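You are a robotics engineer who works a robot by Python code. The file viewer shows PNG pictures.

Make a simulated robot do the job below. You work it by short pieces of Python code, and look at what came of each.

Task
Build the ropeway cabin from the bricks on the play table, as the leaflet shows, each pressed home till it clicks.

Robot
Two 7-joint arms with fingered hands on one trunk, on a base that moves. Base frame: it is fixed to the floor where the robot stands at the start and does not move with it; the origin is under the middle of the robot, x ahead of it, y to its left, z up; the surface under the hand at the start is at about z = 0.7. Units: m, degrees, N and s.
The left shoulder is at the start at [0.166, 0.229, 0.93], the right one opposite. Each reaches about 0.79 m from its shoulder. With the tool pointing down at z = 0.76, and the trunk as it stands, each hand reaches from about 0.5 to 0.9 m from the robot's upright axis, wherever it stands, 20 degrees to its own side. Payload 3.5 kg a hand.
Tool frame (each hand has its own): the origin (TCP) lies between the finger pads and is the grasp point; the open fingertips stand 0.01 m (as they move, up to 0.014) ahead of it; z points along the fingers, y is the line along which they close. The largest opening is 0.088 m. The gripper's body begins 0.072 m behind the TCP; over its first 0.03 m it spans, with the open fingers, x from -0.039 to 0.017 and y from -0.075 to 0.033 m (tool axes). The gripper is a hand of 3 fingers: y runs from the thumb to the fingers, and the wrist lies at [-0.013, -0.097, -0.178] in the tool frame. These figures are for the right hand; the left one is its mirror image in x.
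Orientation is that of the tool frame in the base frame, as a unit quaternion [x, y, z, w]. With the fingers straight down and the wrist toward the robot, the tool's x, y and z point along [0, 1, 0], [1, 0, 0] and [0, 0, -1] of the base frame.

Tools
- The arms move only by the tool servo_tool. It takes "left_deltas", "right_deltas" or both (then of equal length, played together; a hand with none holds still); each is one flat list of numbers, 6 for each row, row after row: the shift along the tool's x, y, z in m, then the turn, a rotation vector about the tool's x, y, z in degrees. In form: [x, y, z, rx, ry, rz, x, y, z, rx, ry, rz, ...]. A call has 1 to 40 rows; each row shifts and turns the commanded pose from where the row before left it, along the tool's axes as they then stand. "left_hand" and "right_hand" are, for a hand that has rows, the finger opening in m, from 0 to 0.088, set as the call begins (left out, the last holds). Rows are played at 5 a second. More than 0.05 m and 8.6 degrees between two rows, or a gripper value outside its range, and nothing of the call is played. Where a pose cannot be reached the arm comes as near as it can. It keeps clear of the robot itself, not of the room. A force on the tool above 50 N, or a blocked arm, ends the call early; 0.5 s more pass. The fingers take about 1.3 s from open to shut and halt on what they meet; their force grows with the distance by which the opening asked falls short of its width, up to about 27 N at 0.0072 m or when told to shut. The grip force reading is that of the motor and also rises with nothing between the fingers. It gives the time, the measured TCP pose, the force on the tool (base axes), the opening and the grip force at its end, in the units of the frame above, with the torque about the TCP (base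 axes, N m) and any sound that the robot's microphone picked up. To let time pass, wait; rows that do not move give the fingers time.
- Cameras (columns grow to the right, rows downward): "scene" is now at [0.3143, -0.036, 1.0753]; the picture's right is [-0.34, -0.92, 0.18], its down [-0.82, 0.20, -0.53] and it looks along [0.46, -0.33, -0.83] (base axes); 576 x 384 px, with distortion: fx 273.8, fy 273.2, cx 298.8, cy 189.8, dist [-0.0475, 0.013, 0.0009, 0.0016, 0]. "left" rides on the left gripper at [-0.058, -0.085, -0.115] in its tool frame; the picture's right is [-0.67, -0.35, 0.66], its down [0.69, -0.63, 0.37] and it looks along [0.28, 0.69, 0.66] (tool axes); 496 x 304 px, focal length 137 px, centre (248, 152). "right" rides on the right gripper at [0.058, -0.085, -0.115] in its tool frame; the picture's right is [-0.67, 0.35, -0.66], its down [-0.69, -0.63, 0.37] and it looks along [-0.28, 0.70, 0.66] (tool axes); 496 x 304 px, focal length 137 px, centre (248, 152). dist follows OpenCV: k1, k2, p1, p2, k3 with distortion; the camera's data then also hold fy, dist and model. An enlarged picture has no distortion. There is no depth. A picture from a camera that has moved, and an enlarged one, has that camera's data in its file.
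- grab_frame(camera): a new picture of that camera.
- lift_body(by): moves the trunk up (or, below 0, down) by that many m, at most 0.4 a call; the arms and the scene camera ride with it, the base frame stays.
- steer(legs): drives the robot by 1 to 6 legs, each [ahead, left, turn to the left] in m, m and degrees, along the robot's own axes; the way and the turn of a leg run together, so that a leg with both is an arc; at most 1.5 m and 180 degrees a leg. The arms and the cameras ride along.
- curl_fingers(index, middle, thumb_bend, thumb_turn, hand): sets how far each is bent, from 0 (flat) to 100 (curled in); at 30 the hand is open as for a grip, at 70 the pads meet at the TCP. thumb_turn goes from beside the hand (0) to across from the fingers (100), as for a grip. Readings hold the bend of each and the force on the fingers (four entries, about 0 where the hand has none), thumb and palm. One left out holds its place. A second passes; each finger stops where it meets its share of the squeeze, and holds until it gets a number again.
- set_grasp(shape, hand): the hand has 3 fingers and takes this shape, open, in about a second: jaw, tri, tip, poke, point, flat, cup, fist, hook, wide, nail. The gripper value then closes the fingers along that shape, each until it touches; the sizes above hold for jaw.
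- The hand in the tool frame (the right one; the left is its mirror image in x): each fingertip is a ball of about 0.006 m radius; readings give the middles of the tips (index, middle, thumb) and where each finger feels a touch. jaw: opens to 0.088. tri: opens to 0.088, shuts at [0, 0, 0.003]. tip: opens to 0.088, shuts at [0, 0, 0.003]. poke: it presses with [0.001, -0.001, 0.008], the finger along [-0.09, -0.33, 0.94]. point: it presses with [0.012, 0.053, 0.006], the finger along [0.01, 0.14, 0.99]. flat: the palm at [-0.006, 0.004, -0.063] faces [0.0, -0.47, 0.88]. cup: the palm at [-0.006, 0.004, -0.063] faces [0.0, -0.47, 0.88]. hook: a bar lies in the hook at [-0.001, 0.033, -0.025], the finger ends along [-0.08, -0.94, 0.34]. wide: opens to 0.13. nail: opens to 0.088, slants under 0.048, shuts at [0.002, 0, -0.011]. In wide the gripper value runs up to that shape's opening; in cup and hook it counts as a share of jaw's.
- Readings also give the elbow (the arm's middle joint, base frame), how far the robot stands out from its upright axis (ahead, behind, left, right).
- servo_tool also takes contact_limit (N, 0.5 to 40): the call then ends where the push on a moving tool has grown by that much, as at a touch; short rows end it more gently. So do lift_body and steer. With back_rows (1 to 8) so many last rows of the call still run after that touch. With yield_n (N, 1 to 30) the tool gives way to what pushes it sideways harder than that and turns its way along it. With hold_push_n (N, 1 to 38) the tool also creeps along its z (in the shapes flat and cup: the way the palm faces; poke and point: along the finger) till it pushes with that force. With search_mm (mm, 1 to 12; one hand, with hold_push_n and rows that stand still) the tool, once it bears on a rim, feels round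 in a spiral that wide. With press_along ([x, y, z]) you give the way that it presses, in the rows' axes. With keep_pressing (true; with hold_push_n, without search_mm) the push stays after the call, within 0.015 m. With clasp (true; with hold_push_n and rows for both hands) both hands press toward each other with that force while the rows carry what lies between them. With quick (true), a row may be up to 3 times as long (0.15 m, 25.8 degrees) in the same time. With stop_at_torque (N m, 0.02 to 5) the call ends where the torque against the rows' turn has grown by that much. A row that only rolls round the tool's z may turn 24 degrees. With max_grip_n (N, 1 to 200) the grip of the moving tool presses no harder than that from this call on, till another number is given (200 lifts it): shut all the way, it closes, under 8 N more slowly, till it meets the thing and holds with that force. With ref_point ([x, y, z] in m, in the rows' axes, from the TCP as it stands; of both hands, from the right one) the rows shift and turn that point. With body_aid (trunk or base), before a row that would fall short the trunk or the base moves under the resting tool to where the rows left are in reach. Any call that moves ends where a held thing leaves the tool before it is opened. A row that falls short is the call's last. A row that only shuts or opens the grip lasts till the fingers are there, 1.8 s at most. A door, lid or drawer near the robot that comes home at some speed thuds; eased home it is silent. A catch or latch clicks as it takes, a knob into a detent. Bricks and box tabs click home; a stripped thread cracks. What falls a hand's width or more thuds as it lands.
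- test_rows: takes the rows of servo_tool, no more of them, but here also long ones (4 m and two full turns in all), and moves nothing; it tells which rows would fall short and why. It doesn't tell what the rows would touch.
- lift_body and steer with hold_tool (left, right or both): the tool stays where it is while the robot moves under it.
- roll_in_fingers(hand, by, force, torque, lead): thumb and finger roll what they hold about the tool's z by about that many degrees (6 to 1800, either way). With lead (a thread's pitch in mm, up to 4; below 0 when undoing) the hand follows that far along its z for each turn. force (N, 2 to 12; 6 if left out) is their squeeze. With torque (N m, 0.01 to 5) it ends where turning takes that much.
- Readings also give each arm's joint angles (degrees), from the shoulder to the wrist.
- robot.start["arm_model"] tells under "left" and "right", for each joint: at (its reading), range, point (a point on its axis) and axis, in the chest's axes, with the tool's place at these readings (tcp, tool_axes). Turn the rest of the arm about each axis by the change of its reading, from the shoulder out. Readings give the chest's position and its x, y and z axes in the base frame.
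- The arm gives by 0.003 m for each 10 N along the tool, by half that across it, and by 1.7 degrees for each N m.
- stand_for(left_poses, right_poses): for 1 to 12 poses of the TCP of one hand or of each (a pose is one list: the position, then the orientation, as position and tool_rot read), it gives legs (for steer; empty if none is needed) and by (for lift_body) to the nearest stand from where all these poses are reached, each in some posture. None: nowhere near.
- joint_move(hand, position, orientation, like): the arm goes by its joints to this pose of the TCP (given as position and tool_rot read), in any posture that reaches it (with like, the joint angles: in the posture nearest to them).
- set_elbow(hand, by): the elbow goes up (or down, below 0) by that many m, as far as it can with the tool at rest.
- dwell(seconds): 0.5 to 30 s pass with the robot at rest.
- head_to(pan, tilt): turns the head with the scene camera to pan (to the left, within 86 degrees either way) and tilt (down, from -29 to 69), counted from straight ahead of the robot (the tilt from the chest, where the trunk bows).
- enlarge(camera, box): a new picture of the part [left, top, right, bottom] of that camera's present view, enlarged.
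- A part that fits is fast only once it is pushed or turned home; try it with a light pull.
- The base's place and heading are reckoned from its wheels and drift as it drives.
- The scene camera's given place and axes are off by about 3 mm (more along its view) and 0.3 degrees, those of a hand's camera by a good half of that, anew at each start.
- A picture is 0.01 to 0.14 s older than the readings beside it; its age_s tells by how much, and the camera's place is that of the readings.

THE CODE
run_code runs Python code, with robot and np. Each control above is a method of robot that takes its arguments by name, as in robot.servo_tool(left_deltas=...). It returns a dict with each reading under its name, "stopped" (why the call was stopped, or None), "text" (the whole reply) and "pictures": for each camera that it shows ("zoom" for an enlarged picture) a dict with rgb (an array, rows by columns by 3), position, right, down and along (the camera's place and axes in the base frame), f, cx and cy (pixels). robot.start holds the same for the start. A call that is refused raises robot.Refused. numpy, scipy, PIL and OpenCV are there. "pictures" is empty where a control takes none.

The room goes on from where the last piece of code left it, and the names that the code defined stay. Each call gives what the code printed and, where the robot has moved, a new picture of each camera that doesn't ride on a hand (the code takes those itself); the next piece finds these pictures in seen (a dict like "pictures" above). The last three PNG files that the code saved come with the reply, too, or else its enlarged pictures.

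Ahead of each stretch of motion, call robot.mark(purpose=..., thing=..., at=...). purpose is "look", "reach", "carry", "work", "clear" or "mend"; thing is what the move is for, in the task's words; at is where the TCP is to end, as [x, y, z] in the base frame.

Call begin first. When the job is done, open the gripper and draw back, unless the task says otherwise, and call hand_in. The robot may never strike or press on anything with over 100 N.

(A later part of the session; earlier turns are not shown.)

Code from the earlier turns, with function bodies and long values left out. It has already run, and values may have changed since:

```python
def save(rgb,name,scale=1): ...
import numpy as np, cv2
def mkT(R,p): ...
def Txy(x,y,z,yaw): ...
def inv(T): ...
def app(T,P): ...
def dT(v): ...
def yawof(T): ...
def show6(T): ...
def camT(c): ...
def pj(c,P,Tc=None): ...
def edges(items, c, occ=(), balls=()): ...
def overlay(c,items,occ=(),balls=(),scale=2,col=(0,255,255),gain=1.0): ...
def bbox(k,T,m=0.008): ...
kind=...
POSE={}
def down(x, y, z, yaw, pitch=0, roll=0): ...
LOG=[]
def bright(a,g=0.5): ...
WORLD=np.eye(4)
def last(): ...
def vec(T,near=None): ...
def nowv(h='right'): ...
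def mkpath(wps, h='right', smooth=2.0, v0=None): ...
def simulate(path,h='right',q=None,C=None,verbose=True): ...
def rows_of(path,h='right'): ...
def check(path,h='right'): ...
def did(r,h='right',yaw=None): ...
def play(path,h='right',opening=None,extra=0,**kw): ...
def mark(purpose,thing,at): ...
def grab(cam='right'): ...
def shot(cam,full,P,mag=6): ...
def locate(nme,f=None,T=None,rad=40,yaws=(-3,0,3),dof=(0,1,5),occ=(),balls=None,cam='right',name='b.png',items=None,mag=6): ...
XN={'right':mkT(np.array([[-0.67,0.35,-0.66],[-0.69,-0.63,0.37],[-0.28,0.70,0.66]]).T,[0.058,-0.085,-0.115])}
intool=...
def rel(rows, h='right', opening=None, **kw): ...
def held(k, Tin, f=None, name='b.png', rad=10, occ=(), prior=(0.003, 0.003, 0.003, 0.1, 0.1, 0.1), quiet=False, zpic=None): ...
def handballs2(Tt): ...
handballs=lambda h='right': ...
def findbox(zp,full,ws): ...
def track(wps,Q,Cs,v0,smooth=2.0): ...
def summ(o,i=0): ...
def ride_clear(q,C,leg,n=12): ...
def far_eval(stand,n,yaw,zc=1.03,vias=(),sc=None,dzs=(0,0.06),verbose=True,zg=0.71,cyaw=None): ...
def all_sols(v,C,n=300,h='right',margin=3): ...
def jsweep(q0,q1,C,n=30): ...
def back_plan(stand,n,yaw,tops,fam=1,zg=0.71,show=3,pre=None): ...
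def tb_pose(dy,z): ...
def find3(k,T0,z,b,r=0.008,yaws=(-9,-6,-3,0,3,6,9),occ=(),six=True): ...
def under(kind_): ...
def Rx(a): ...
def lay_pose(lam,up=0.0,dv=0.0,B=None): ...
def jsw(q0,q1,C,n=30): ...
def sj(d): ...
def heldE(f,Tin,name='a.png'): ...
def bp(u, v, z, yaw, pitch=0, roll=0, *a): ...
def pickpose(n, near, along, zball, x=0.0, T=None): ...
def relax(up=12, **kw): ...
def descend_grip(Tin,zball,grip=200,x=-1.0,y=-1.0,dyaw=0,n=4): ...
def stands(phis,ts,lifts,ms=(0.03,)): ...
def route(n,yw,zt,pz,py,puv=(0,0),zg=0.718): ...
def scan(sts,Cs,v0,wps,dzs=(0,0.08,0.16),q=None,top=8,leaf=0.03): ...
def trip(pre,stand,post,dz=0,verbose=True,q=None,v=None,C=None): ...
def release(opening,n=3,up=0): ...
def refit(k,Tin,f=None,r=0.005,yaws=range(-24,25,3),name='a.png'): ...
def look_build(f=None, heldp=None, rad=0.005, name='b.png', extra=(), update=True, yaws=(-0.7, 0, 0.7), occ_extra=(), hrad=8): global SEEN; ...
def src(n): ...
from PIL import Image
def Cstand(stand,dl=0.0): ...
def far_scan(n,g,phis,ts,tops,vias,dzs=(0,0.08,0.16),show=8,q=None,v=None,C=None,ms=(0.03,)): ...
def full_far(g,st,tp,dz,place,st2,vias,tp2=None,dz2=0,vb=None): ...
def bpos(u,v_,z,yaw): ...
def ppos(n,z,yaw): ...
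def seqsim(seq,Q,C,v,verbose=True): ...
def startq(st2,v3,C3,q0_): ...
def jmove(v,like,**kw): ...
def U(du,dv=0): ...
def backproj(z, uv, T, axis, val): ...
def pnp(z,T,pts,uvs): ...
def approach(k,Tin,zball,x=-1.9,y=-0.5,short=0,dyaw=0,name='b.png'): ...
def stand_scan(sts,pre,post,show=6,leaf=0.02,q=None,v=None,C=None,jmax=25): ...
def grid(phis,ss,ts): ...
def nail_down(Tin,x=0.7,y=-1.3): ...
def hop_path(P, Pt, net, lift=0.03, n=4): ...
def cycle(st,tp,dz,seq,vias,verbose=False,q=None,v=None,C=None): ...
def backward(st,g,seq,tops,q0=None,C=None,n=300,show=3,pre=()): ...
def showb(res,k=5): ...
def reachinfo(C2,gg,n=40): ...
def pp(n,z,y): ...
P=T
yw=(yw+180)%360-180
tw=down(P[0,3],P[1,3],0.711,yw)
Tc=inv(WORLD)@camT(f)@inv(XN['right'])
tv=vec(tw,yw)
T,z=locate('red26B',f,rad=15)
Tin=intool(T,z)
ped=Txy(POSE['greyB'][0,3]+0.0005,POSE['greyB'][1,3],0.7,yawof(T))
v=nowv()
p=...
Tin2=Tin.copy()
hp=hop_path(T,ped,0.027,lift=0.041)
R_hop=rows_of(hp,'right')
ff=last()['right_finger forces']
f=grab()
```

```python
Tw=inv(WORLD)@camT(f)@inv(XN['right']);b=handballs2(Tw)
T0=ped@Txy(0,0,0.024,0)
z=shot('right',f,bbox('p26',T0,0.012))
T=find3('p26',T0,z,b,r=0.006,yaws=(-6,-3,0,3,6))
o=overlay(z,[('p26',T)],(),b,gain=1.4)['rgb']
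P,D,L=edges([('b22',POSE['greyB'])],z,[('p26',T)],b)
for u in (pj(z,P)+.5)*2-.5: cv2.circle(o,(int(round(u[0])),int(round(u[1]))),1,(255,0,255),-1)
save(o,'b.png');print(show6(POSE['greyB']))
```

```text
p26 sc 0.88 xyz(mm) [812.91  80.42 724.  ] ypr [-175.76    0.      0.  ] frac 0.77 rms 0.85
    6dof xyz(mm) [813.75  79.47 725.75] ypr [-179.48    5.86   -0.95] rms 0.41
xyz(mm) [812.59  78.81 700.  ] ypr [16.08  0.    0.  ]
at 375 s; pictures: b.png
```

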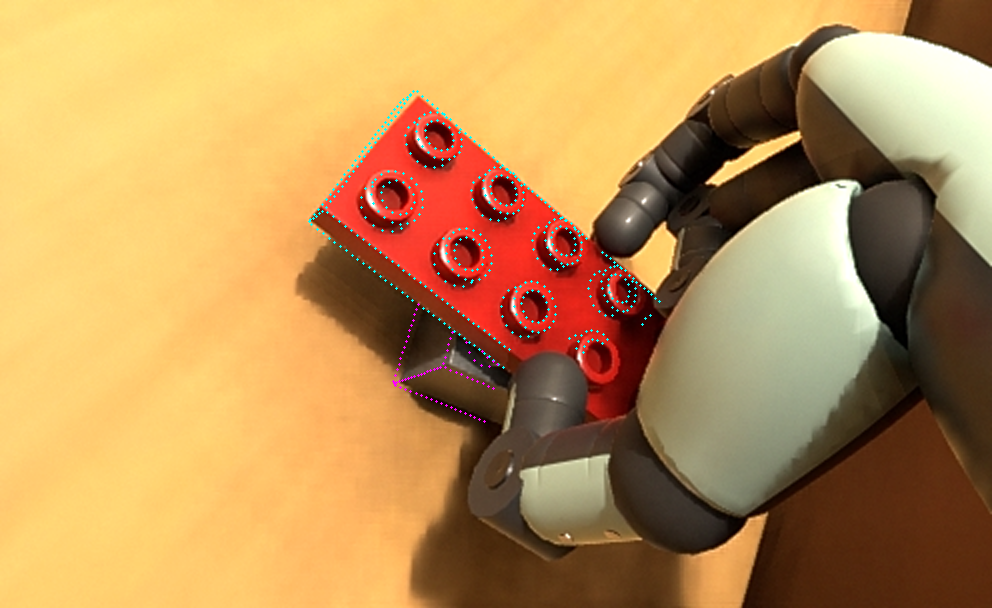

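```python
r=rel([(0,0,2.6)],opening=0.0)
r=rel([(0,0,0),(0,0,0),(0,0,-12),(0,0,-24)],opening=0.046)
f=grab();T0=Txy(0.8137,0.0795,0.7232,180.5)
z=shot('right',f,bbox('p26',T0,0.012));b=handballs()
T=find3('p26',T0,z,b,r=0.006,yaws=(-6,-3,0,3,6))
save(overlay(z,[('p26',T)],(),b,gain=1.4)['rgb'],'b.png')
```

```text
t=375.3 stop=None | tcp [813.5  81.6 722.4] ypr [90.12 -0.11 -0.23] | F [0.9, -0.1, 3.0] M [-0.05, 0.01, 0.03] | open 0.0271 grip 4.0 ff [8.6, 0.0, 0.0, 0.1, 5.3, 0.0]
   q [55.0, 88.4, -116.5, 48.1, 12.1, 62.3, 46.5] elbow [0.6001, -0.0271, 1.0816] clear [0.052, 0.056, 0.258] chest [0.0602, 0.0517, 1.0967] tips [[0.0009, 0.0182, -0.011], [-0.0073, -0.0032, -0.045], [0.0014, -0.0202, -0.012]]
   * right_touch : [[-0.0014, 0.0147, -0.0064], None, [0.0002, -0.0174, -0.0067]]
   * right joints allow a turn about the tool's z of : [40.0, -10.0]
t=377.6 stop=None | tcp [814.9  82.1 756.1] ypr [90.01  0.   -0.23] | F [-0.7, -1.1, -0.2] M [0.0, -0.02, -0.03] | open 0.0462 grip 0.0 ff [0.0, 0.0, 0.0, 0.0, 0.0, 0.1]
   q [60.7, 94.1, -117.3, 53.7, 6.6, 60.9, 50.4] elbow [0.5977, -0.0424, 1.108] clear [0.076, 0.054, 0.258] chest [0.0601, 0.0516, 1.0966] tips [[0.0, 0.0291, -0.0112], [-0.0078, -0.0022, -0.0403], [0.0011, -0.0301, -0.0115]]
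   * right joints allow a turn about the tool's z of : [190.0, -20.0]
p26 sc 1.02 xyz(mm) [812.65  79.01 723.2 ] ypr [-178.46    0.      0.  ] frac 0.93 rms 0.55
    6dof xyz(mm) [812.79  78.88 723.27] ypr [-178.8     0.77    0.72] rms 0.5
at 378 s; pictures: scene, b.png
```

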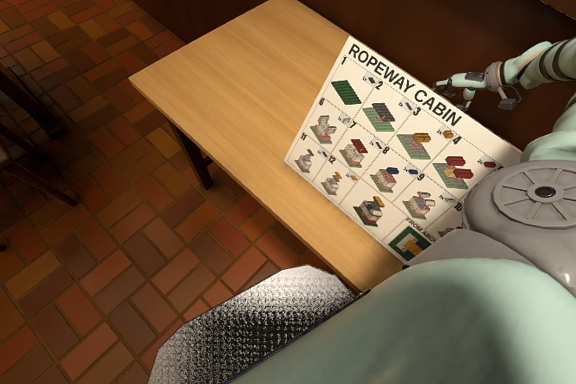

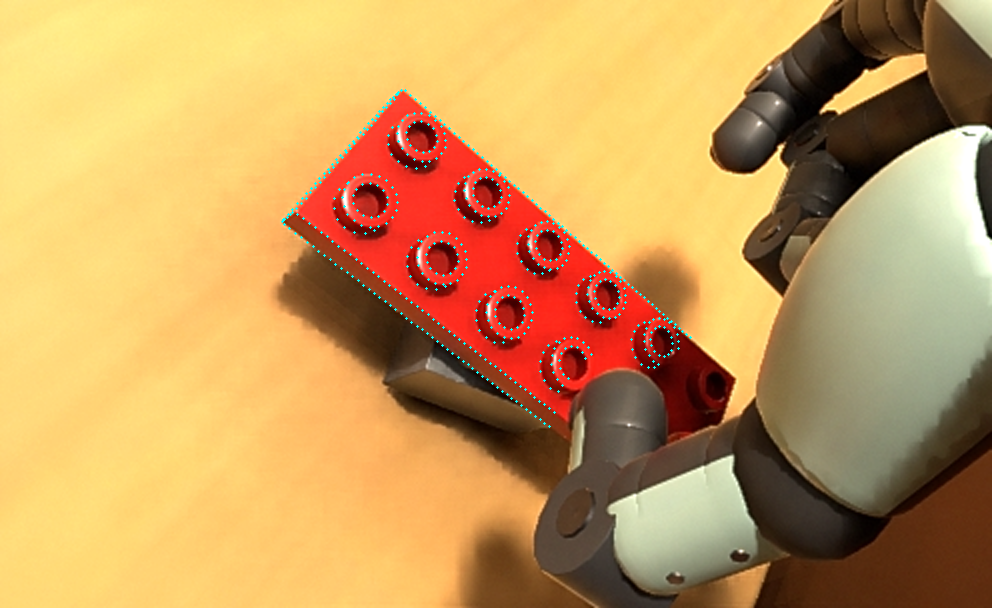

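```python
POSE['red26B']=T
for i in range(2,14): print(i,round(LOG[i]['right_opening']*1000),(np.array(LOG[i]['right_fingertips'])*1000).round(1).tolist(),np.array(LOG[i]['right_finger forces'],float)[[0,1,4]])
v=nowv();hov=np.array([T[0,3],T[1,3],0.752,1.4,0,0])
p=mkpath([(v[0],v[1],0.765,45),hov]);check(p);simulate(mkpath([(v[0],v[1],0.765,45),hov,(T[0,3],T[1,3],0.726,1.4)]));
```

```text
2 126 [[4.4, 68.7, -10.1], [-8.9, 70.0, -10.3], [-2.0, -69.7, -12.1]] [0.1 0.1 0. ]
3 113 [[5.2, 62.1, -6.2], [-9.3, 62.5, -4.7], [0.3, -62.4, -6.6]] [0.  0.1 0. ]
4 108 [[4.7, 59.5, -3.6], [-8.9, 59.0, -2.5], [-0.3, -59.3, -4.2]] [0.1 0.  0. ]
5 108 [[4.7, 59.5, -3.6], [-9.8, 59.4, -1.7], [-0.3, -59.3, -4.2]] [0.1 0.5 0.1]
6 108 [[4.7, 59.5, -3.6], [-9.8, 59.4, -1.7], [-0.3, -59.3, -4.2]] [0.1 0.  0.1]
7 97 [[5.5, 52.2, 0.9], [-8.6, 51.2, 1.9], [0.6, -55.6, -2.2]] [0.1 3.7 0. ]
8 102 [[4.7, 56.6, -2.7], [-8.7, 57.2, -1.0], [-0.4, -58.2, -2.5]] [0.  0.  0.1]
9 84 [[5.0, 50.7, 1.4], [-8.7, 51.7, 2.6], [0.0, -51.3, 0.8]] [4.8 3.  6.2]
10 98 [[4.9, 54.2, -0.8], [-9.5, 56.4, -0.5], [-0.5, -55.4, -2.1]] [0. 0. 0.]
11 98 [[4.6, 56.3, 0.3], [-9.5, 56.4, -0.5], [-0.5, -55.4, -2.1]] [0.1 0.6 0. ]
12 89 [[5.0, 50.8, 2.1], [-8.5, 52.0, 2.4], [0.6, -52.8, 0.5]] [4.7 2.2 6.3]
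13 72 [[5.3, 40.5, 3.3], [-9.0, 40.3, 4.4], [0.3, -39.6, 3.1]] [0. 0. 0.]
sim: rows 14 ikerr 0.0001 leaf 0.078@0 table/wall 0.057 self 0.255 jointmargin 24(j3) q_end [  79.  104. -122.   91.   53.  -35.  122.] elbow [ 0.588 -0.063  1.154]
test: every row is in reach
sim: rows 14 ikerr 0.0001 leaf 0.079@0 table/wall 0.057 self 0.255 jointmargin 24(j3) q_end [  75.   99. -122.   88.   48.  -32.  129.] elbow [ 0.594 -0.047  1.139]
at 378 s; pictures: scene
```

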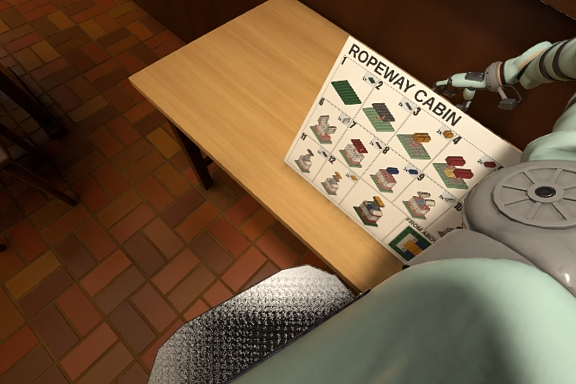

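```python
mark('reach','second red 2x6 plate',(T[0,3],T[1,3],0.728))
r=did(robot.set_grasp(shape='wide',hand='right'),'right')
hov=np.array([T[0,3],T[1,3]+0.0015,0.748,1.4,-1,0])
p=mkpath([(v[0],v[1],0.760,45),hov]);r=play(p,opening=0.110)
f=grab();z=shot('right',f,bbox('p26',T,0.012));b=handballs()
T=find3('p26',T,z,b,r=0.006,yaws=(-2,0,2));Tin=intool(T,z);print(show6(Tin))
save(overlay(z,[('p26',T)],(),b,gain=1.4)['rgb'],'b.png')
```

```text
t=378.5 stop=None | tcp [815.3  81.1 755.4] ypr [90.12  0.   -0.11] | F [0.2, 0.4, 0.0] M [0.03, 0.0, -0.01] | open 0.1290 grip 0.0 ff [0.0, 0.0, 0.0, 0.1, 0.0, 0.0]
   q [60.7, 94.0, -117.3, 53.5, 6.6, 61.1, 50.3] elbow [0.5977, -0.0424, 1.108] clear [0.075, 0.054, 0.258] chest [0.0607, 0.0517, 1.0966] tips [[0.0042, 0.0687, -0.0105], [-0.0101, 0.069, -0.0099], [0.0003, -0.0696, -0.0111]]
t=381.8 stop=None | tcp [810.7  80.6 748.4] ypr [ 1.66 -1.06  0.22] | F [0.0, 0.0, 0.1] M [-0.01, -0.02, 0.03] | open 0.1105 grip 0.0 ff [0.0, 0.0, 0.0, 0.0, 0.1, 0.1]
   q [41.0, 104.2, -80.0, 92.8, 53.1, -39.3, 121.1] elbow [0.5803, -0.0773, 1.1432] clear [0.091, 0.067, 0.259] chest [0.0604, 0.0519, 1.0961] tips [[0.0054, 0.0599, -0.0063], [-0.0094, 0.0614, -0.0039], [-0.0003, -0.0611, -0.0046]]
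   * right joints allow a turn about the tool's z of : [80.0, -110.0]
p26 sc 0.84 xyz(mm) [811.28  77.74 723.2 ] ypr [-178.24    0.      0.  ] frac 0.89 rms 0.55
    6dof xyz(mm) [811.33  77.84 723.21] ypr [-178.12    0.45   -0.64] rms 0.53
xyz(mm) [-2.69 -0.22 26.97] ypr [ -90.08    1.18 -179.91]
at 382 s; pictures: scene, b.png
```

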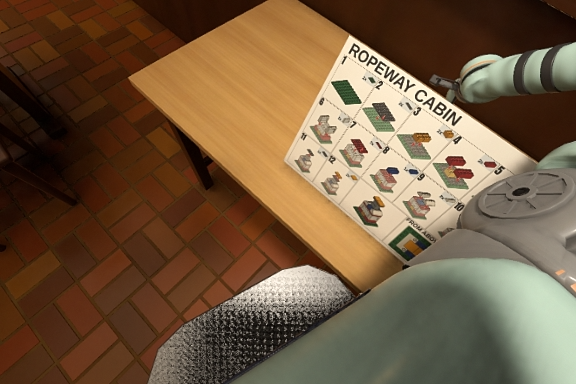

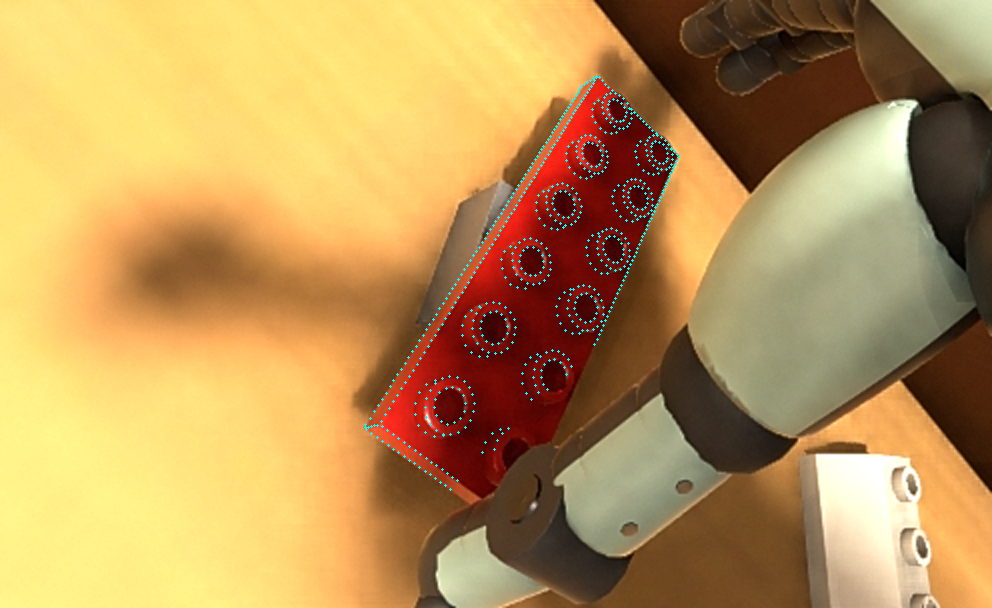

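```python
d=np.array([Tin[0,3]*1000+1.5,Tin[1,3]*1000+0.4,Tin[2,3]*1000-7.0,0,0,0])
r=rel([d*[0.6,0.6,0.4,0,0,0],d*[0.4,0.4,0.4,0,0,0],d*[0,0,0.2,0,0,0]],opening=0.105)
Tin=inv(dT(np.r_[d[:3]/1000,0,0,0]))@Tin
Tin,z=held('p26',Tin);print((app(inv(Tin),np.array(last()['right_fingertips']))*1000).round(1))
```

```text
t=382.9 stop=None | tcp [811.9  78.4 729.4] ypr [ 1.82 -1.06  0.22] | F [0.8, 0.9, -0.8] M [-0.01, -0.05, -0.01] | open 0.1058 grip 0.0 ff [0.0, 0.0, 0.0, 0.0, 0.1, 0.2]
   q [39.5, 101.3, -80.2, 90.2, 50.1, -38.2, 123.1] elbow [0.5855, -0.0738, 1.1286] clear [0.088, 0.066, 0.26] chest [0.0604, 0.0519, 1.0961] tips [[0.0052, 0.0564, -0.0021], [-0.0087, 0.0583, -0.0013], [-0.0001, -0.0571, -0.0029]]
   * right joints allow a turn about the tool's z of : [110.0, -110.0]
held p26 xyz(mm) [-0.24 -1.07  7.41] ypr [-90.19   0.64 179.67] sd [0.22 0.14 0.32 0.35 0.27 0.12] frac 0.91 rms 0.56
[[-57.4  -5.3  10.1]
 [-59.2   8.6   9.4]
 [ 56.1  -0.4   9.7]]
at 383 s; pictures: scene, b.png
```

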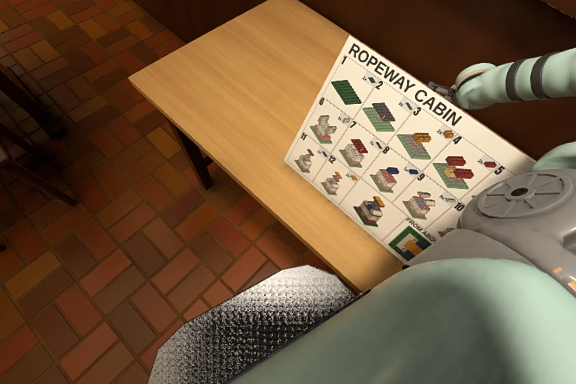

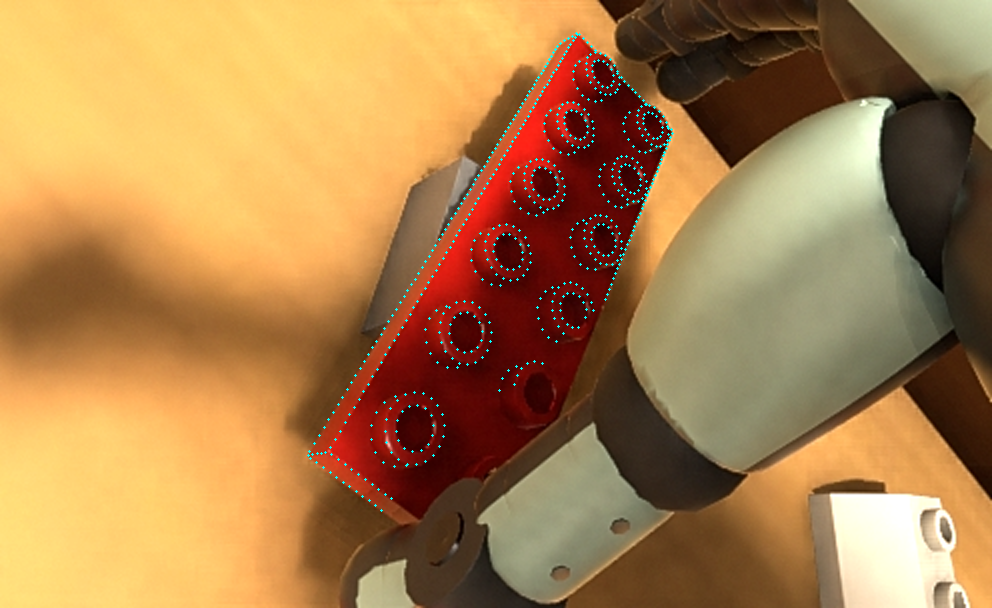

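```python
r=rel([(1.1,-0.8,2.8),(0,0,0)])
Tin=mkT(np.eye(3),[-0.0011,0.0008,-0.0028])@Tin
Tin,z=held('p26',Tin,rad=3,name=None)
if abs(Tin[2,3]-0.0046)<0.0009:
    r=rel([(0,0,0)]*6,opening=0.0,max_grip_n=10)
    Tin,z=held('p26',Tin)
print((app(inv(Tin),np.array(last()['right_fingertips']))*1000).round(1))
```

```text
t=383.4 stop=None | tcp [810.9  80.1 727.3] ypr [ 1.82 -1.06  0.22] | F [0.3, 0.2, -0.7] M [0.02, 0.01, 0.0] | open 0.1035 grip 0.1 ff [0.0, 0.1, 0.0, 0.1, 0.1, 0.1]
   q [39.2, 100.9, -80.1, 90.2, 49.5, -38.5, 123.9] elbow [0.5841, -0.0733, 1.1254] clear [0.087, 0.067, 0.26] chest [0.0605, 0.0519, 1.0961] tips [[0.0046, 0.0583, -0.0031], [-0.0087, 0.0592, -0.0011], [0.0003, -0.059, -0.003]]
   * right joints allow a turn about the tool's z of : [110.0, -110.0]
held p26 xyz(mm) [-1.13  0.4   4.41] ypr [-90.2    0.75 179.53] sd [0.25 0.15 0.34 0.36 0.28 0.12] frac 0.9 rms 0.57
t=385.8 stop=None | tcp [810.7  80.2 727.5] ypr [ 1.82 -1.22  0.22] | F [-0.3, 0.2, 3.0] M [0.02, -0.02, 0.01] | open 0.0841 grip 9.3 ff [7.2, 3.9, 0.0, 0.1, 12.0, 0.1]
   q [39.3, 101.0, -80.1, 90.3, 49.6, -38.5, 123.8] elbow [0.5861, -0.0736, 1.127] clear [0.087, 0.067, 0.26] chest [0.0598, 0.0518, 1.0962] tips [[0.0055, 0.0516, 0.0019], [-0.0081, 0.0521, 0.0021], [-0.0003, -0.0516, 0.0]]
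   * left_mean force : [0.12, -0.1, -0.13]
   * right_mean force : [-0.52, -0.15, 1.73]
   * right_touch : [[0.0051, 0.0472, 0.0004], [-0.0085, 0.0474, 0.0021], [0.0003, -0.0467, -0.0028]]
   * right joints allow a turn about the tool's z of : [110.0, -110.0]
held p26 xyz(mm) [-1.25  0.42  5.5 ] ypr [-90.47   1.13 179.57] sd [0.29 0.16 0.38 0.38 0.31 0.13] frac 0.92 rms 0.54
[[-51.2  -6.4   4.6]
 [-51.5   7.2   4.5]
 [ 52.1  -1.4   4.5]]
at 386 s; pictures: scene, b.png
```

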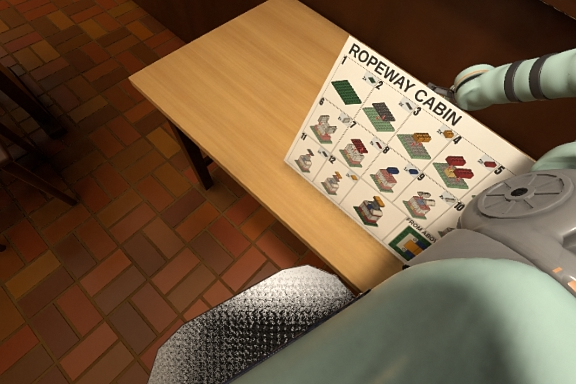

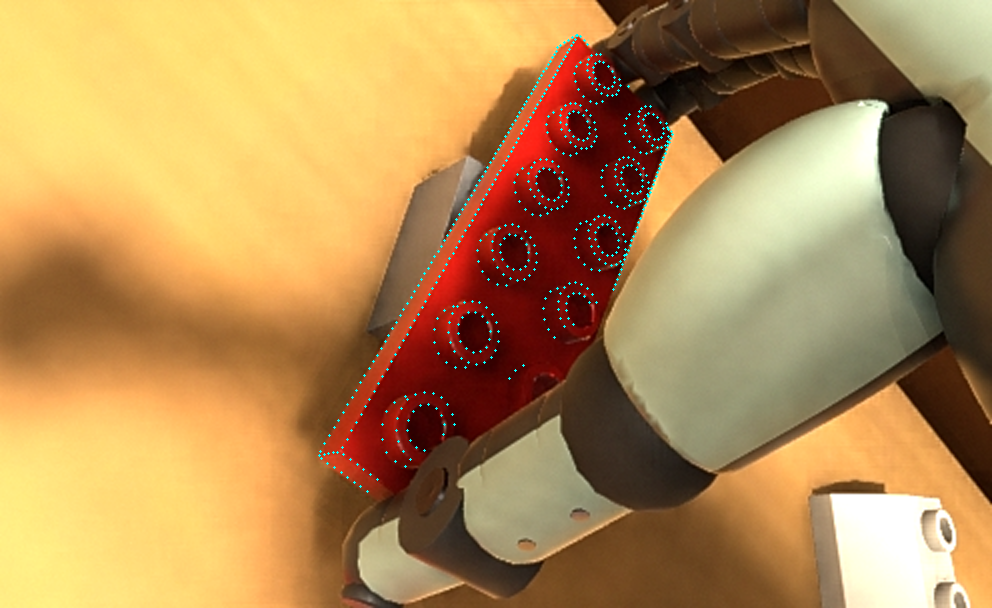

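```python
r=rel([(0,0,-3.5),(0,0,0)])
Tin,z=held('p26',Tin,rad=3,name=None);print((app(inv(Tin),np.array(last()['right_fingertips']))*1000).round(1))
r=rel([(0,0,0)]*6)
Tin,z=held('p26',Tin,rad=3);print((app(inv(Tin),np.array(last()['right_fingertips']))*1000).round(1))
```

```text
t=386.5 stop=None | tcp [811.1  78.1 729.5] ypr [ 1.82 -1.22  0.22] | F [0.4, -0.9, 0.5] M [0.01, 0.02, 0.02] | open 0.0833 grip 10.2 ff [7.5, 3.4, 0.0, 0.0, 10.9, 0.1]
   q [39.4, 101.4, -80.0, 90.5, 50.1, -38.4, 123.3] elbow [0.5876, -0.0724, 1.1263] clear [0.088, 0.067, 0.26] chest [0.0603, 0.0519, 1.0961] tips [[0.0051, 0.0506, 0.0023], [-0.0081, 0.0521, 0.0021], [0.0014, -0.0515, -0.0002]]
   * right_touch : [[0.0044, 0.048, 0.0022], [-0.0091, 0.048, 0.0021], [0.0012, -0.0482, -0.0019]]
   * right joints allow a turn about the tool's z of : [110.0, -110.0]
held p26 xyz(mm) [-1.61 -0.07  7.11] ypr [ -89.82    1.82 -175.43] sd [0.31 0.17 0.41 0.4  0.34 0.12] frac 0.91 rms 0.55
[[-50.5  -6.3   6.9]
 [-52.    6.8   6.1]
 [ 51.6  -2.4   5.9]]
t=387.8 stop=None | tcp [811.2  77.9 729.4] ypr [ 1.82 -1.06  0.22] | F [0.4, 0.3, 0.2] M [-0.01, 0.0, -0.01] | open 0.0914 grip 10.2 ff [6.9, 3.0, 0.0, 0.0, 9.9, 0.0]
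   q [39.4, 101.4, -80.0, 90.5, 50.1, -38.4, 123.3] elbow [0.5876, -0.0724, 1.1263] clear [0.088, 0.066, 0.26] chest [0.0604, 0.0519, 1.0961] tips [[0.0051, 0.0506, 0.0023], [-0.009, 0.0503, 0.0019], [-0.0014, -0.0531, 0.0006]]
   * left_mean force : [0.09, -0.31, -0.03]
   * right_mean force : [-0.14, 0.22, 0.38]
   * right_touch : [[0.005, 0.0472, 0.0016], [-0.0089, 0.0465, 0.0016], [-0.0009, -0.0476, -0.0025]]
   * right joints allow a turn about the tool's z of : [110.0, -110.0]
held p26 xyz(mm) [-2.43 -0.59  6.79] ypr [ -91.15    1.42 -175.63] sd [0.31 0.17 0.41 0.4  0.34 0.14] frac 0.89 rms 0.56
[[-51.2  -6.    6.2]
 [-50.6   8.    5.5]
 [ 52.6  -1.7   5. ]]
at 388 s; pictures: scene, b.png
```

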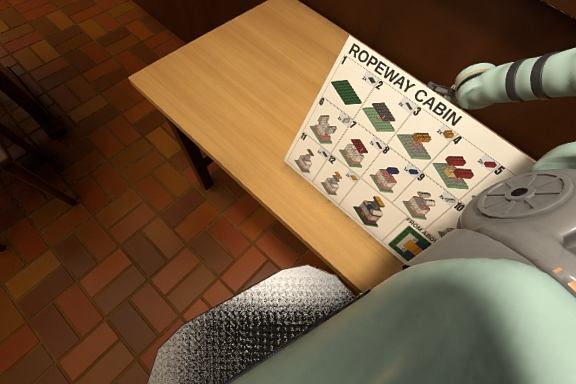

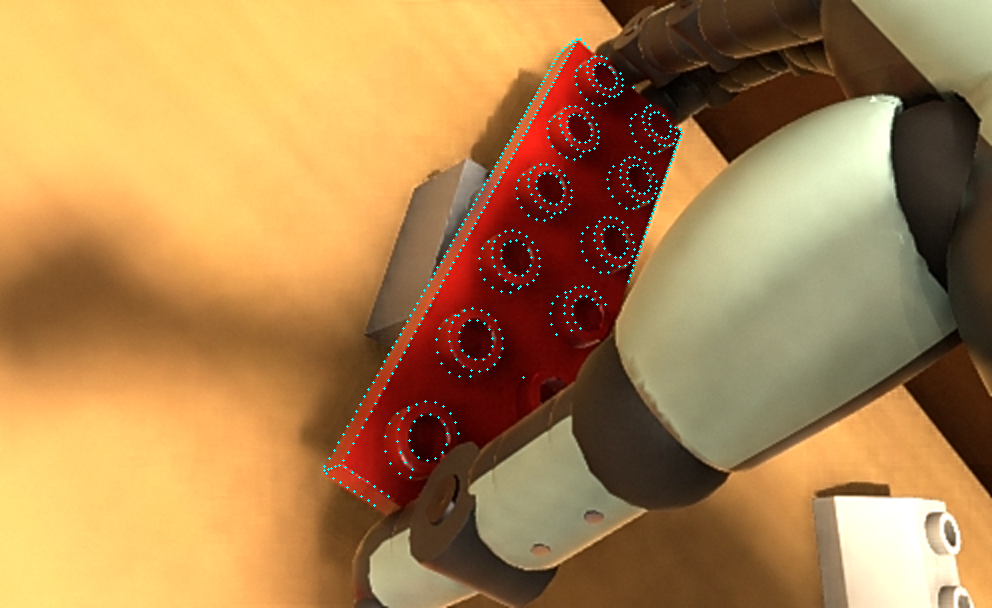

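```python
r=rel([(0,0,-3.5),(0,0,0)])
Tin,z=held('p26',Tin,rad=3,name=None);print((app(inv(Tin),np.array(last()['right_fingertips']))*1000).round(1))
r=rel([(0,0,0)]*8)
Tin,z=held('p26',Tin,rad=3);print((app(inv(Tin),np.array(last()['right_fingertips']))*1000).round(1))
```

```text
t=388.4 stop=None | tcp [811.3  79.7 731.4] ypr [ 1.82 -1.06  0.22] | F [-0.7, 0.0, 0.6] M [0.0, -0.04, 0.01] | open 0.0904 grip 9.7 ff [6.6, 2.8, 0.0, 0.0, 9.2, 0.0]
   q [39.6, 101.7, -79.9, 90.7, 50.6, -38.5, 122.9] elbow [0.5877, -0.0788, 1.1275] clear [0.088, 0.067, 0.26] chest [0.0604, 0.0519, 1.0961] tips [[0.0053, 0.05, 0.003], [-0.009, 0.0503, 0.0019], [-0.0014, -0.0531, 0.0006]]
   * right_touch : [[0.0044, 0.0467, 0.0019], [-0.0087, 0.047, 0.0019], [-0.0002, -0.0486, -0.0007]]
   * right joints allow a turn about the tool's z of : [110.0, -110.0]
held p26 xyz(mm) [-2.42 -0.73  7.59] ypr [ -90.98    0.66 -174.53] sd [0.32 0.18 0.42 0.4  0.37 0.14] frac 0.9 rms 0.55
[[-50.8  -6.3   5.8]
 [-50.8   8.    5.5]
 [ 52.4  -1.3   6.5]]
t=390.5 stop=None | tcp [811.8  79.5 731.4] ypr [ 1.82 -1.22  0.22] | F [0.9, 0.4, 1.0] M [0.0, -0.04, -0.01] | open 0.0553 grip 10.1 ff [1.6, 0.8, 0.0, 0.0, 1.6, 0.1]
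   q [39.6, 101.8, -79.9, 90.7, 50.5, -38.6, 122.9] elbow [0.5854, -0.076, 1.1308] clear [0.088, 0.066, 0.26] chest [0.0602, 0.0528, 1.0957] tips [[0.0052, 0.0314, 0.0039], [-0.0092, 0.0367, 0.0024], [-0.0001, -0.0267, 0.0043]]
   * left_mean force : [-0.14, -0.02, -0.15]
   * right_mean force : [-0.08, -0.08, 1.05]
   * right_touch : [[0.0065, 0.0283, 0.0045], [-0.0071, 0.0384, 0.0103], [0.0012, -0.0258, -0.0193]]
   * right joints allow a turn about the tool's z of : [110.0, -110.0]
held p26 xyz(mm) [-2.11 -2.87  7.85] ypr [ -90.86    1.24 -174.1 ] sd [0.49 0.32 0.71 1.13 0.86 0.39] frac 0.29 rms 0.83
[[-34.3  -6.3   5.4]
 [-39.3   8.3   5.5]
 [ 23.9  -2.    3.3]]
at 390 s; pictures: scene, b.png
```

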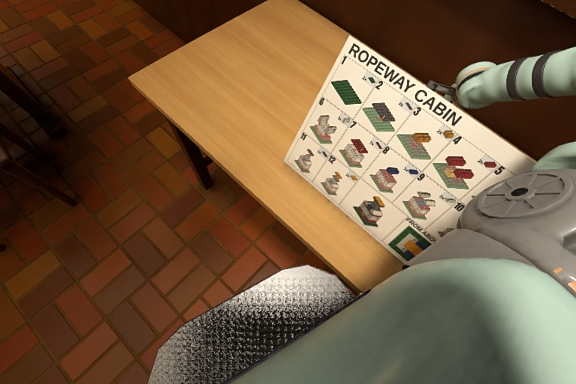

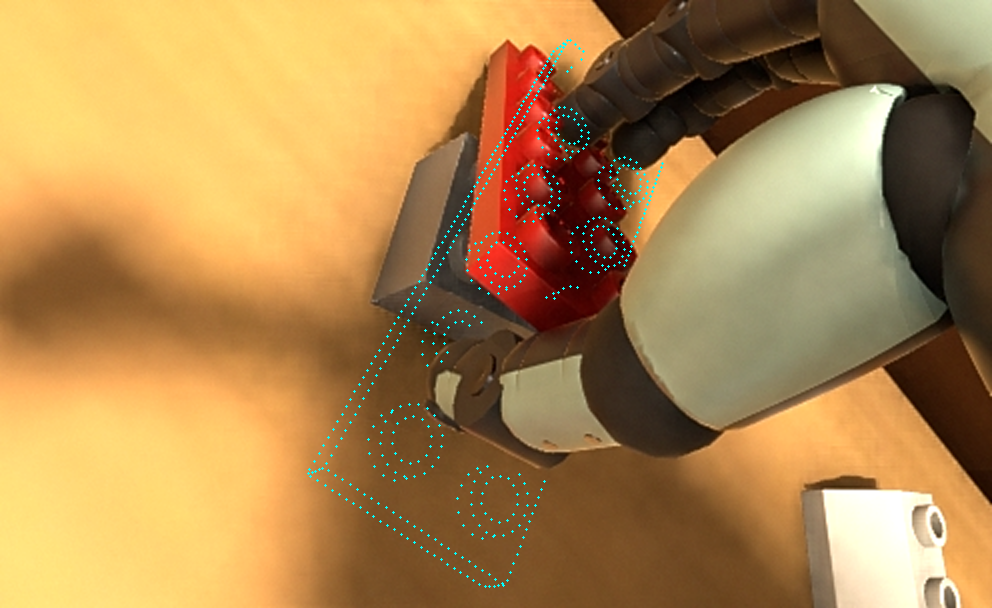

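```python
f=grab();Image.fromarray(f['rgb']).resize((992,608),Image.BICUBIC).save('a.png')
Tw=inv(WORLD)@camT(f)@inv(XN['right'])
z=shot('right',f,bbox('p26',POSE['red26B'],0.02));save(cv2.resize(bright(z['rgb'],0.75),(992,608),interpolation=cv2.INTER_CUBIC),'b.png')
print(f.get('age_s'),show6(Tw))
```

```text
0.029 xyz(mm) [811.81  77.83 734.68] ypr [ 9.1760e+01 -1.1000e-01  1.7868e+02]
at 391 s; pictures: a.png, b.png
```

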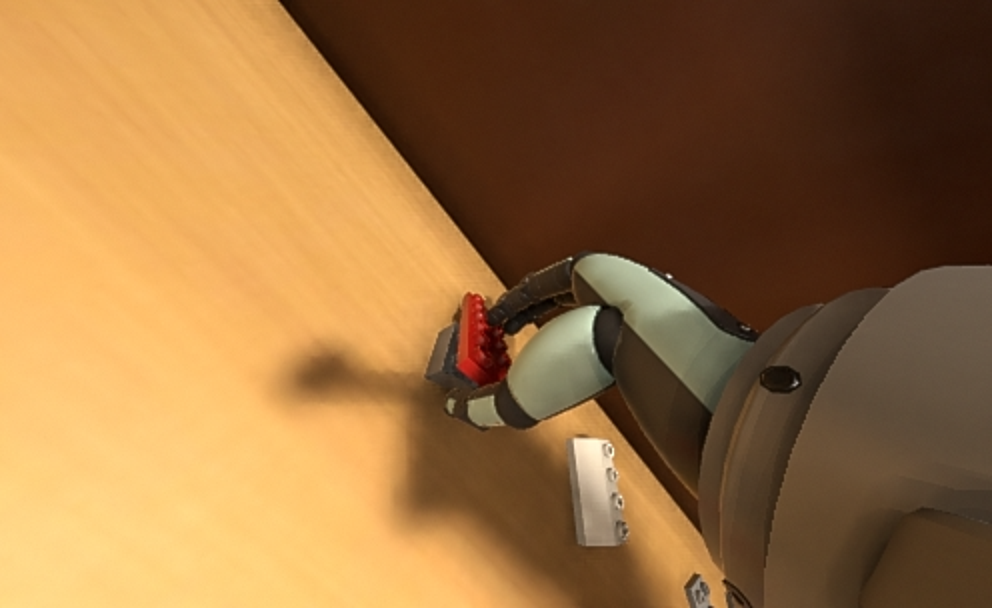

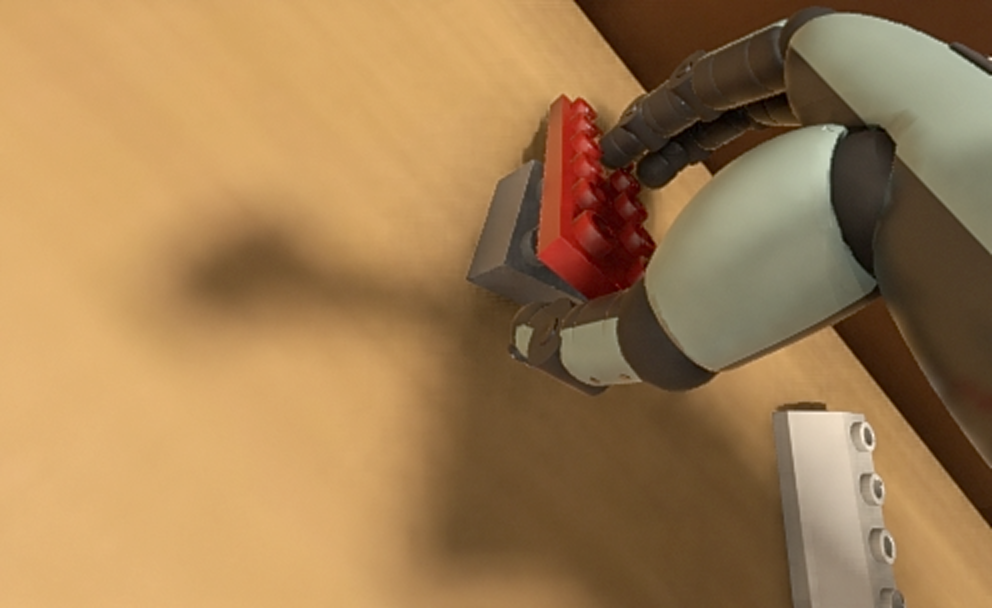

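```python
import inspect
f=grab('right');s=grab('scene')
save(bright(f['rgb'],0.7),'a.png',2)
z=shot('right',f,bbox('p26' if 'p26' in set(kind.values()) else kind['red26B'],POSE['red26B'],0.03))
save(bright(z['rgb'],0.7),'b.png',2)
save(s['rgb'],'c.png',2)
print(kind, {k:show6(v) for k,v in POSE.items()})
print(last()['text'])
```

```text
{'red26B': 'p26', 'blue': 'b24', 'yelB': 'b22', 'slopeB': 'slope', 'win3': 'win', 'red24A': 'b24', 'grey24': 'p24', 'greyA': 'b22', 'dark26A': 'p26', 'black': 'p24', 'red26A': 'p26', 'tileB': 'tile', 'tileA': 'tile', 'red22': 'b22', 'yelA': 'b22', 'slopeA': 'slope', 'win1': 'win', 'win2': 'win', 'win4': 'win', 'greyB': 'b22', 'red24B': 'b24', 'dark26B': 'p26', 'base': 'base', 'dark26A_0': 'p26'} {'red26B': 'xyz(mm) [812.65  79.01 723.2 ] ypr [-178.46    0.      0.  ]', 'blue': 'xyz(mm) [636.47 -20.52 700.  ] ypr [91.56  0.    0.  ]', 'yelB': 'xyz(mm) [731.63 -55.08 700.  ] ypr [7.9 0.  0. ]', 'slopeB': 'xyz(mm) [816.79 -63.61 700.  ] ypr [-152.22    0.      0.  ]', 'win3': 'xyz(mm) [ 659.82 -131.75  700.  ] ypr [13.61  0.    0.  ]', 'red24A': 'xyz(mm) [ 808.29 -174.05  700.  ] ypr [9.36 0.   0.  ]', 'grey24': 'xyz(mm) [ 792.85 -253.    700.  ] ypr [35.69  0.    0.  ]', 'greyA': 'xyz(mm) [ 822.12 -335.92  700.  ] ypr [4.31 0.   0.  ]', 'dark26A': 'xyz(mm) [ 649.44 -305.44  700.  ] ypr [-4.06  0.    0.  ]', 'black': 'xyz(mm) [ 736.25 -363.49  700.  ] ypr [163.84   0.     0.  ]', 'red26A': 'xyz(mm) [ 727.64 -362.32  710.4 ] ypr [-16.12   0.     0.  ]', 'tileB': 'xyz(mm) [ 678.86 -471.39  700.  ] ypr [13.88  0.    0.  ]', 'tileA': 'xyz(mm) [ 546.79 -264.74  700.  ] ypr [66.15  0.    0.  ]', 'red22': 'xyz(mm) [ 555.55 -175.12  700.  ] ypr [54.36  0.    0.  ]', 'yelA': 'xyz(mm) [ 408.25 -346.9   700.  ] ypr [69.59  0.    0.  ]', 'slopeA': 'xyz(mm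) [ 479.01 -411.02  700.  ] ypr [-52.39   0.     0.  ]', 'win1': 'xyz(mm) [ 294.31 -333.29  700.  ] ypr [160.55   0.     0.  ]', 'win2': 'xyz(mm) [ 311.98 -427.8   700.  ] ypr [48.86  0.    0.  ]', 'win4': 'xyz(mm) [ 793.46 -489.86  700.  ] ypr [130.35   0.     0.  ]', 'greyB': 'xyz(mm) [812.59  78.81 700.  ] ypr [16.08  0.    0.  ]', 'red24B': 'xyz(mm) [831.19 154.22 700.  ] ypr [30.54  0.    0.  ]', 'dark26B': 'xyz(mm) [708.07  97.25 700.  ] ypr [-2.98  0.    0.  ]', 'base': 'xyz(mm) [ 415.83 -196.65  700.  ] ypr [-79.23   0.     0.  ]', 'dark26A_0': 'xyz(mm) [ 648.81 -230.49  700.  ] ypr [7.04 0.   0.  ]'}
time_s: 390.5
left_position: [0.2321, 0.4505, 1.1762]
left_tool_rot: [0.209, 0.978, 0.0, -0.001]
left_ft_force: [-0.2, 0.5, -1.4]
left_mean force: [-0.14, -0.02, -0.15]
left_moment: [0.01, 0.01, -0.03]
left_opening: 0.0878
left_gripper_force: 0.0
left_shape: jaw
left_bend: [30.0, 30.0, 30.0, 97.0]
left_finger forces: [0.0, 0.0, 0.0, 0.0, 0.1, 0.0]
left_fingertips: [[-0.0055, 0.0488, 0.0024], [0.0093, 0.0497, 0.0031], [-0.0004, -0.0502, 0.0014]]
left_joint angles: [149.5, 49.3, -94.2, 99.9, 130.6, -94.6, 108.7]
left_elbow: [-0.1085, 0.3933, 1.3479]
right_position: [0.8102, 0.0835, 0.7314]
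right_tool_rot: [0.693, 0.721, 0.009, 0.006]
right_ft_force: [0.9, 0.4, 1.0]
right_mean force: [-0.08, -0.08, 1.05]
right_moment: [0.0, -0.04, -0.01]
right_opening: 0.0553
right_gripper_force: 10.1
right_shape: wide
right_bend: [47.0, 41.0, 44.0, 100.0]
right_finger forces: [1.6, 0.8, 0.0, 0.0, 1.6, 0.1]
right_fingertips: [[0.0052, 0.0314, 0.0039], [-0.0092, 0.0367, 0.0024], [-0.0001, -0.0267, 0.0043]]
right_touch: [[0.0065, 0.0283, 0.0045], [-0.0071, 0.0384, 0.0103], [0.0012, -0.0258, -0.0193]]
right_joint angles: [39.6, 101.8, -79.9, 90.7, 50.5, -38.6, 122.9]
right_elbow: [0.5854, -0.076, 1.1308]
right joints allow a turn about the tool's z of: [110.0, -110.0]
trunk travel left (down, up): [-0.176, 0.278]
robot x, y, heading: [0.0451, 0.0244, 66.2]
stands out: [0.532, 0.255, 0.348, 0.736]
chest position: [0.0602, 0.0528, 1.0957]
chest axes: [[0.3999, 0.893, -0.2065], [-0.9125, 0.4091, 0.0021], [0.0864, 0.1876, 0.9784]]
head pan, tilt: [-30.0, 55.0]
at 391 s; pictures: a.png, b.png, c.png
```

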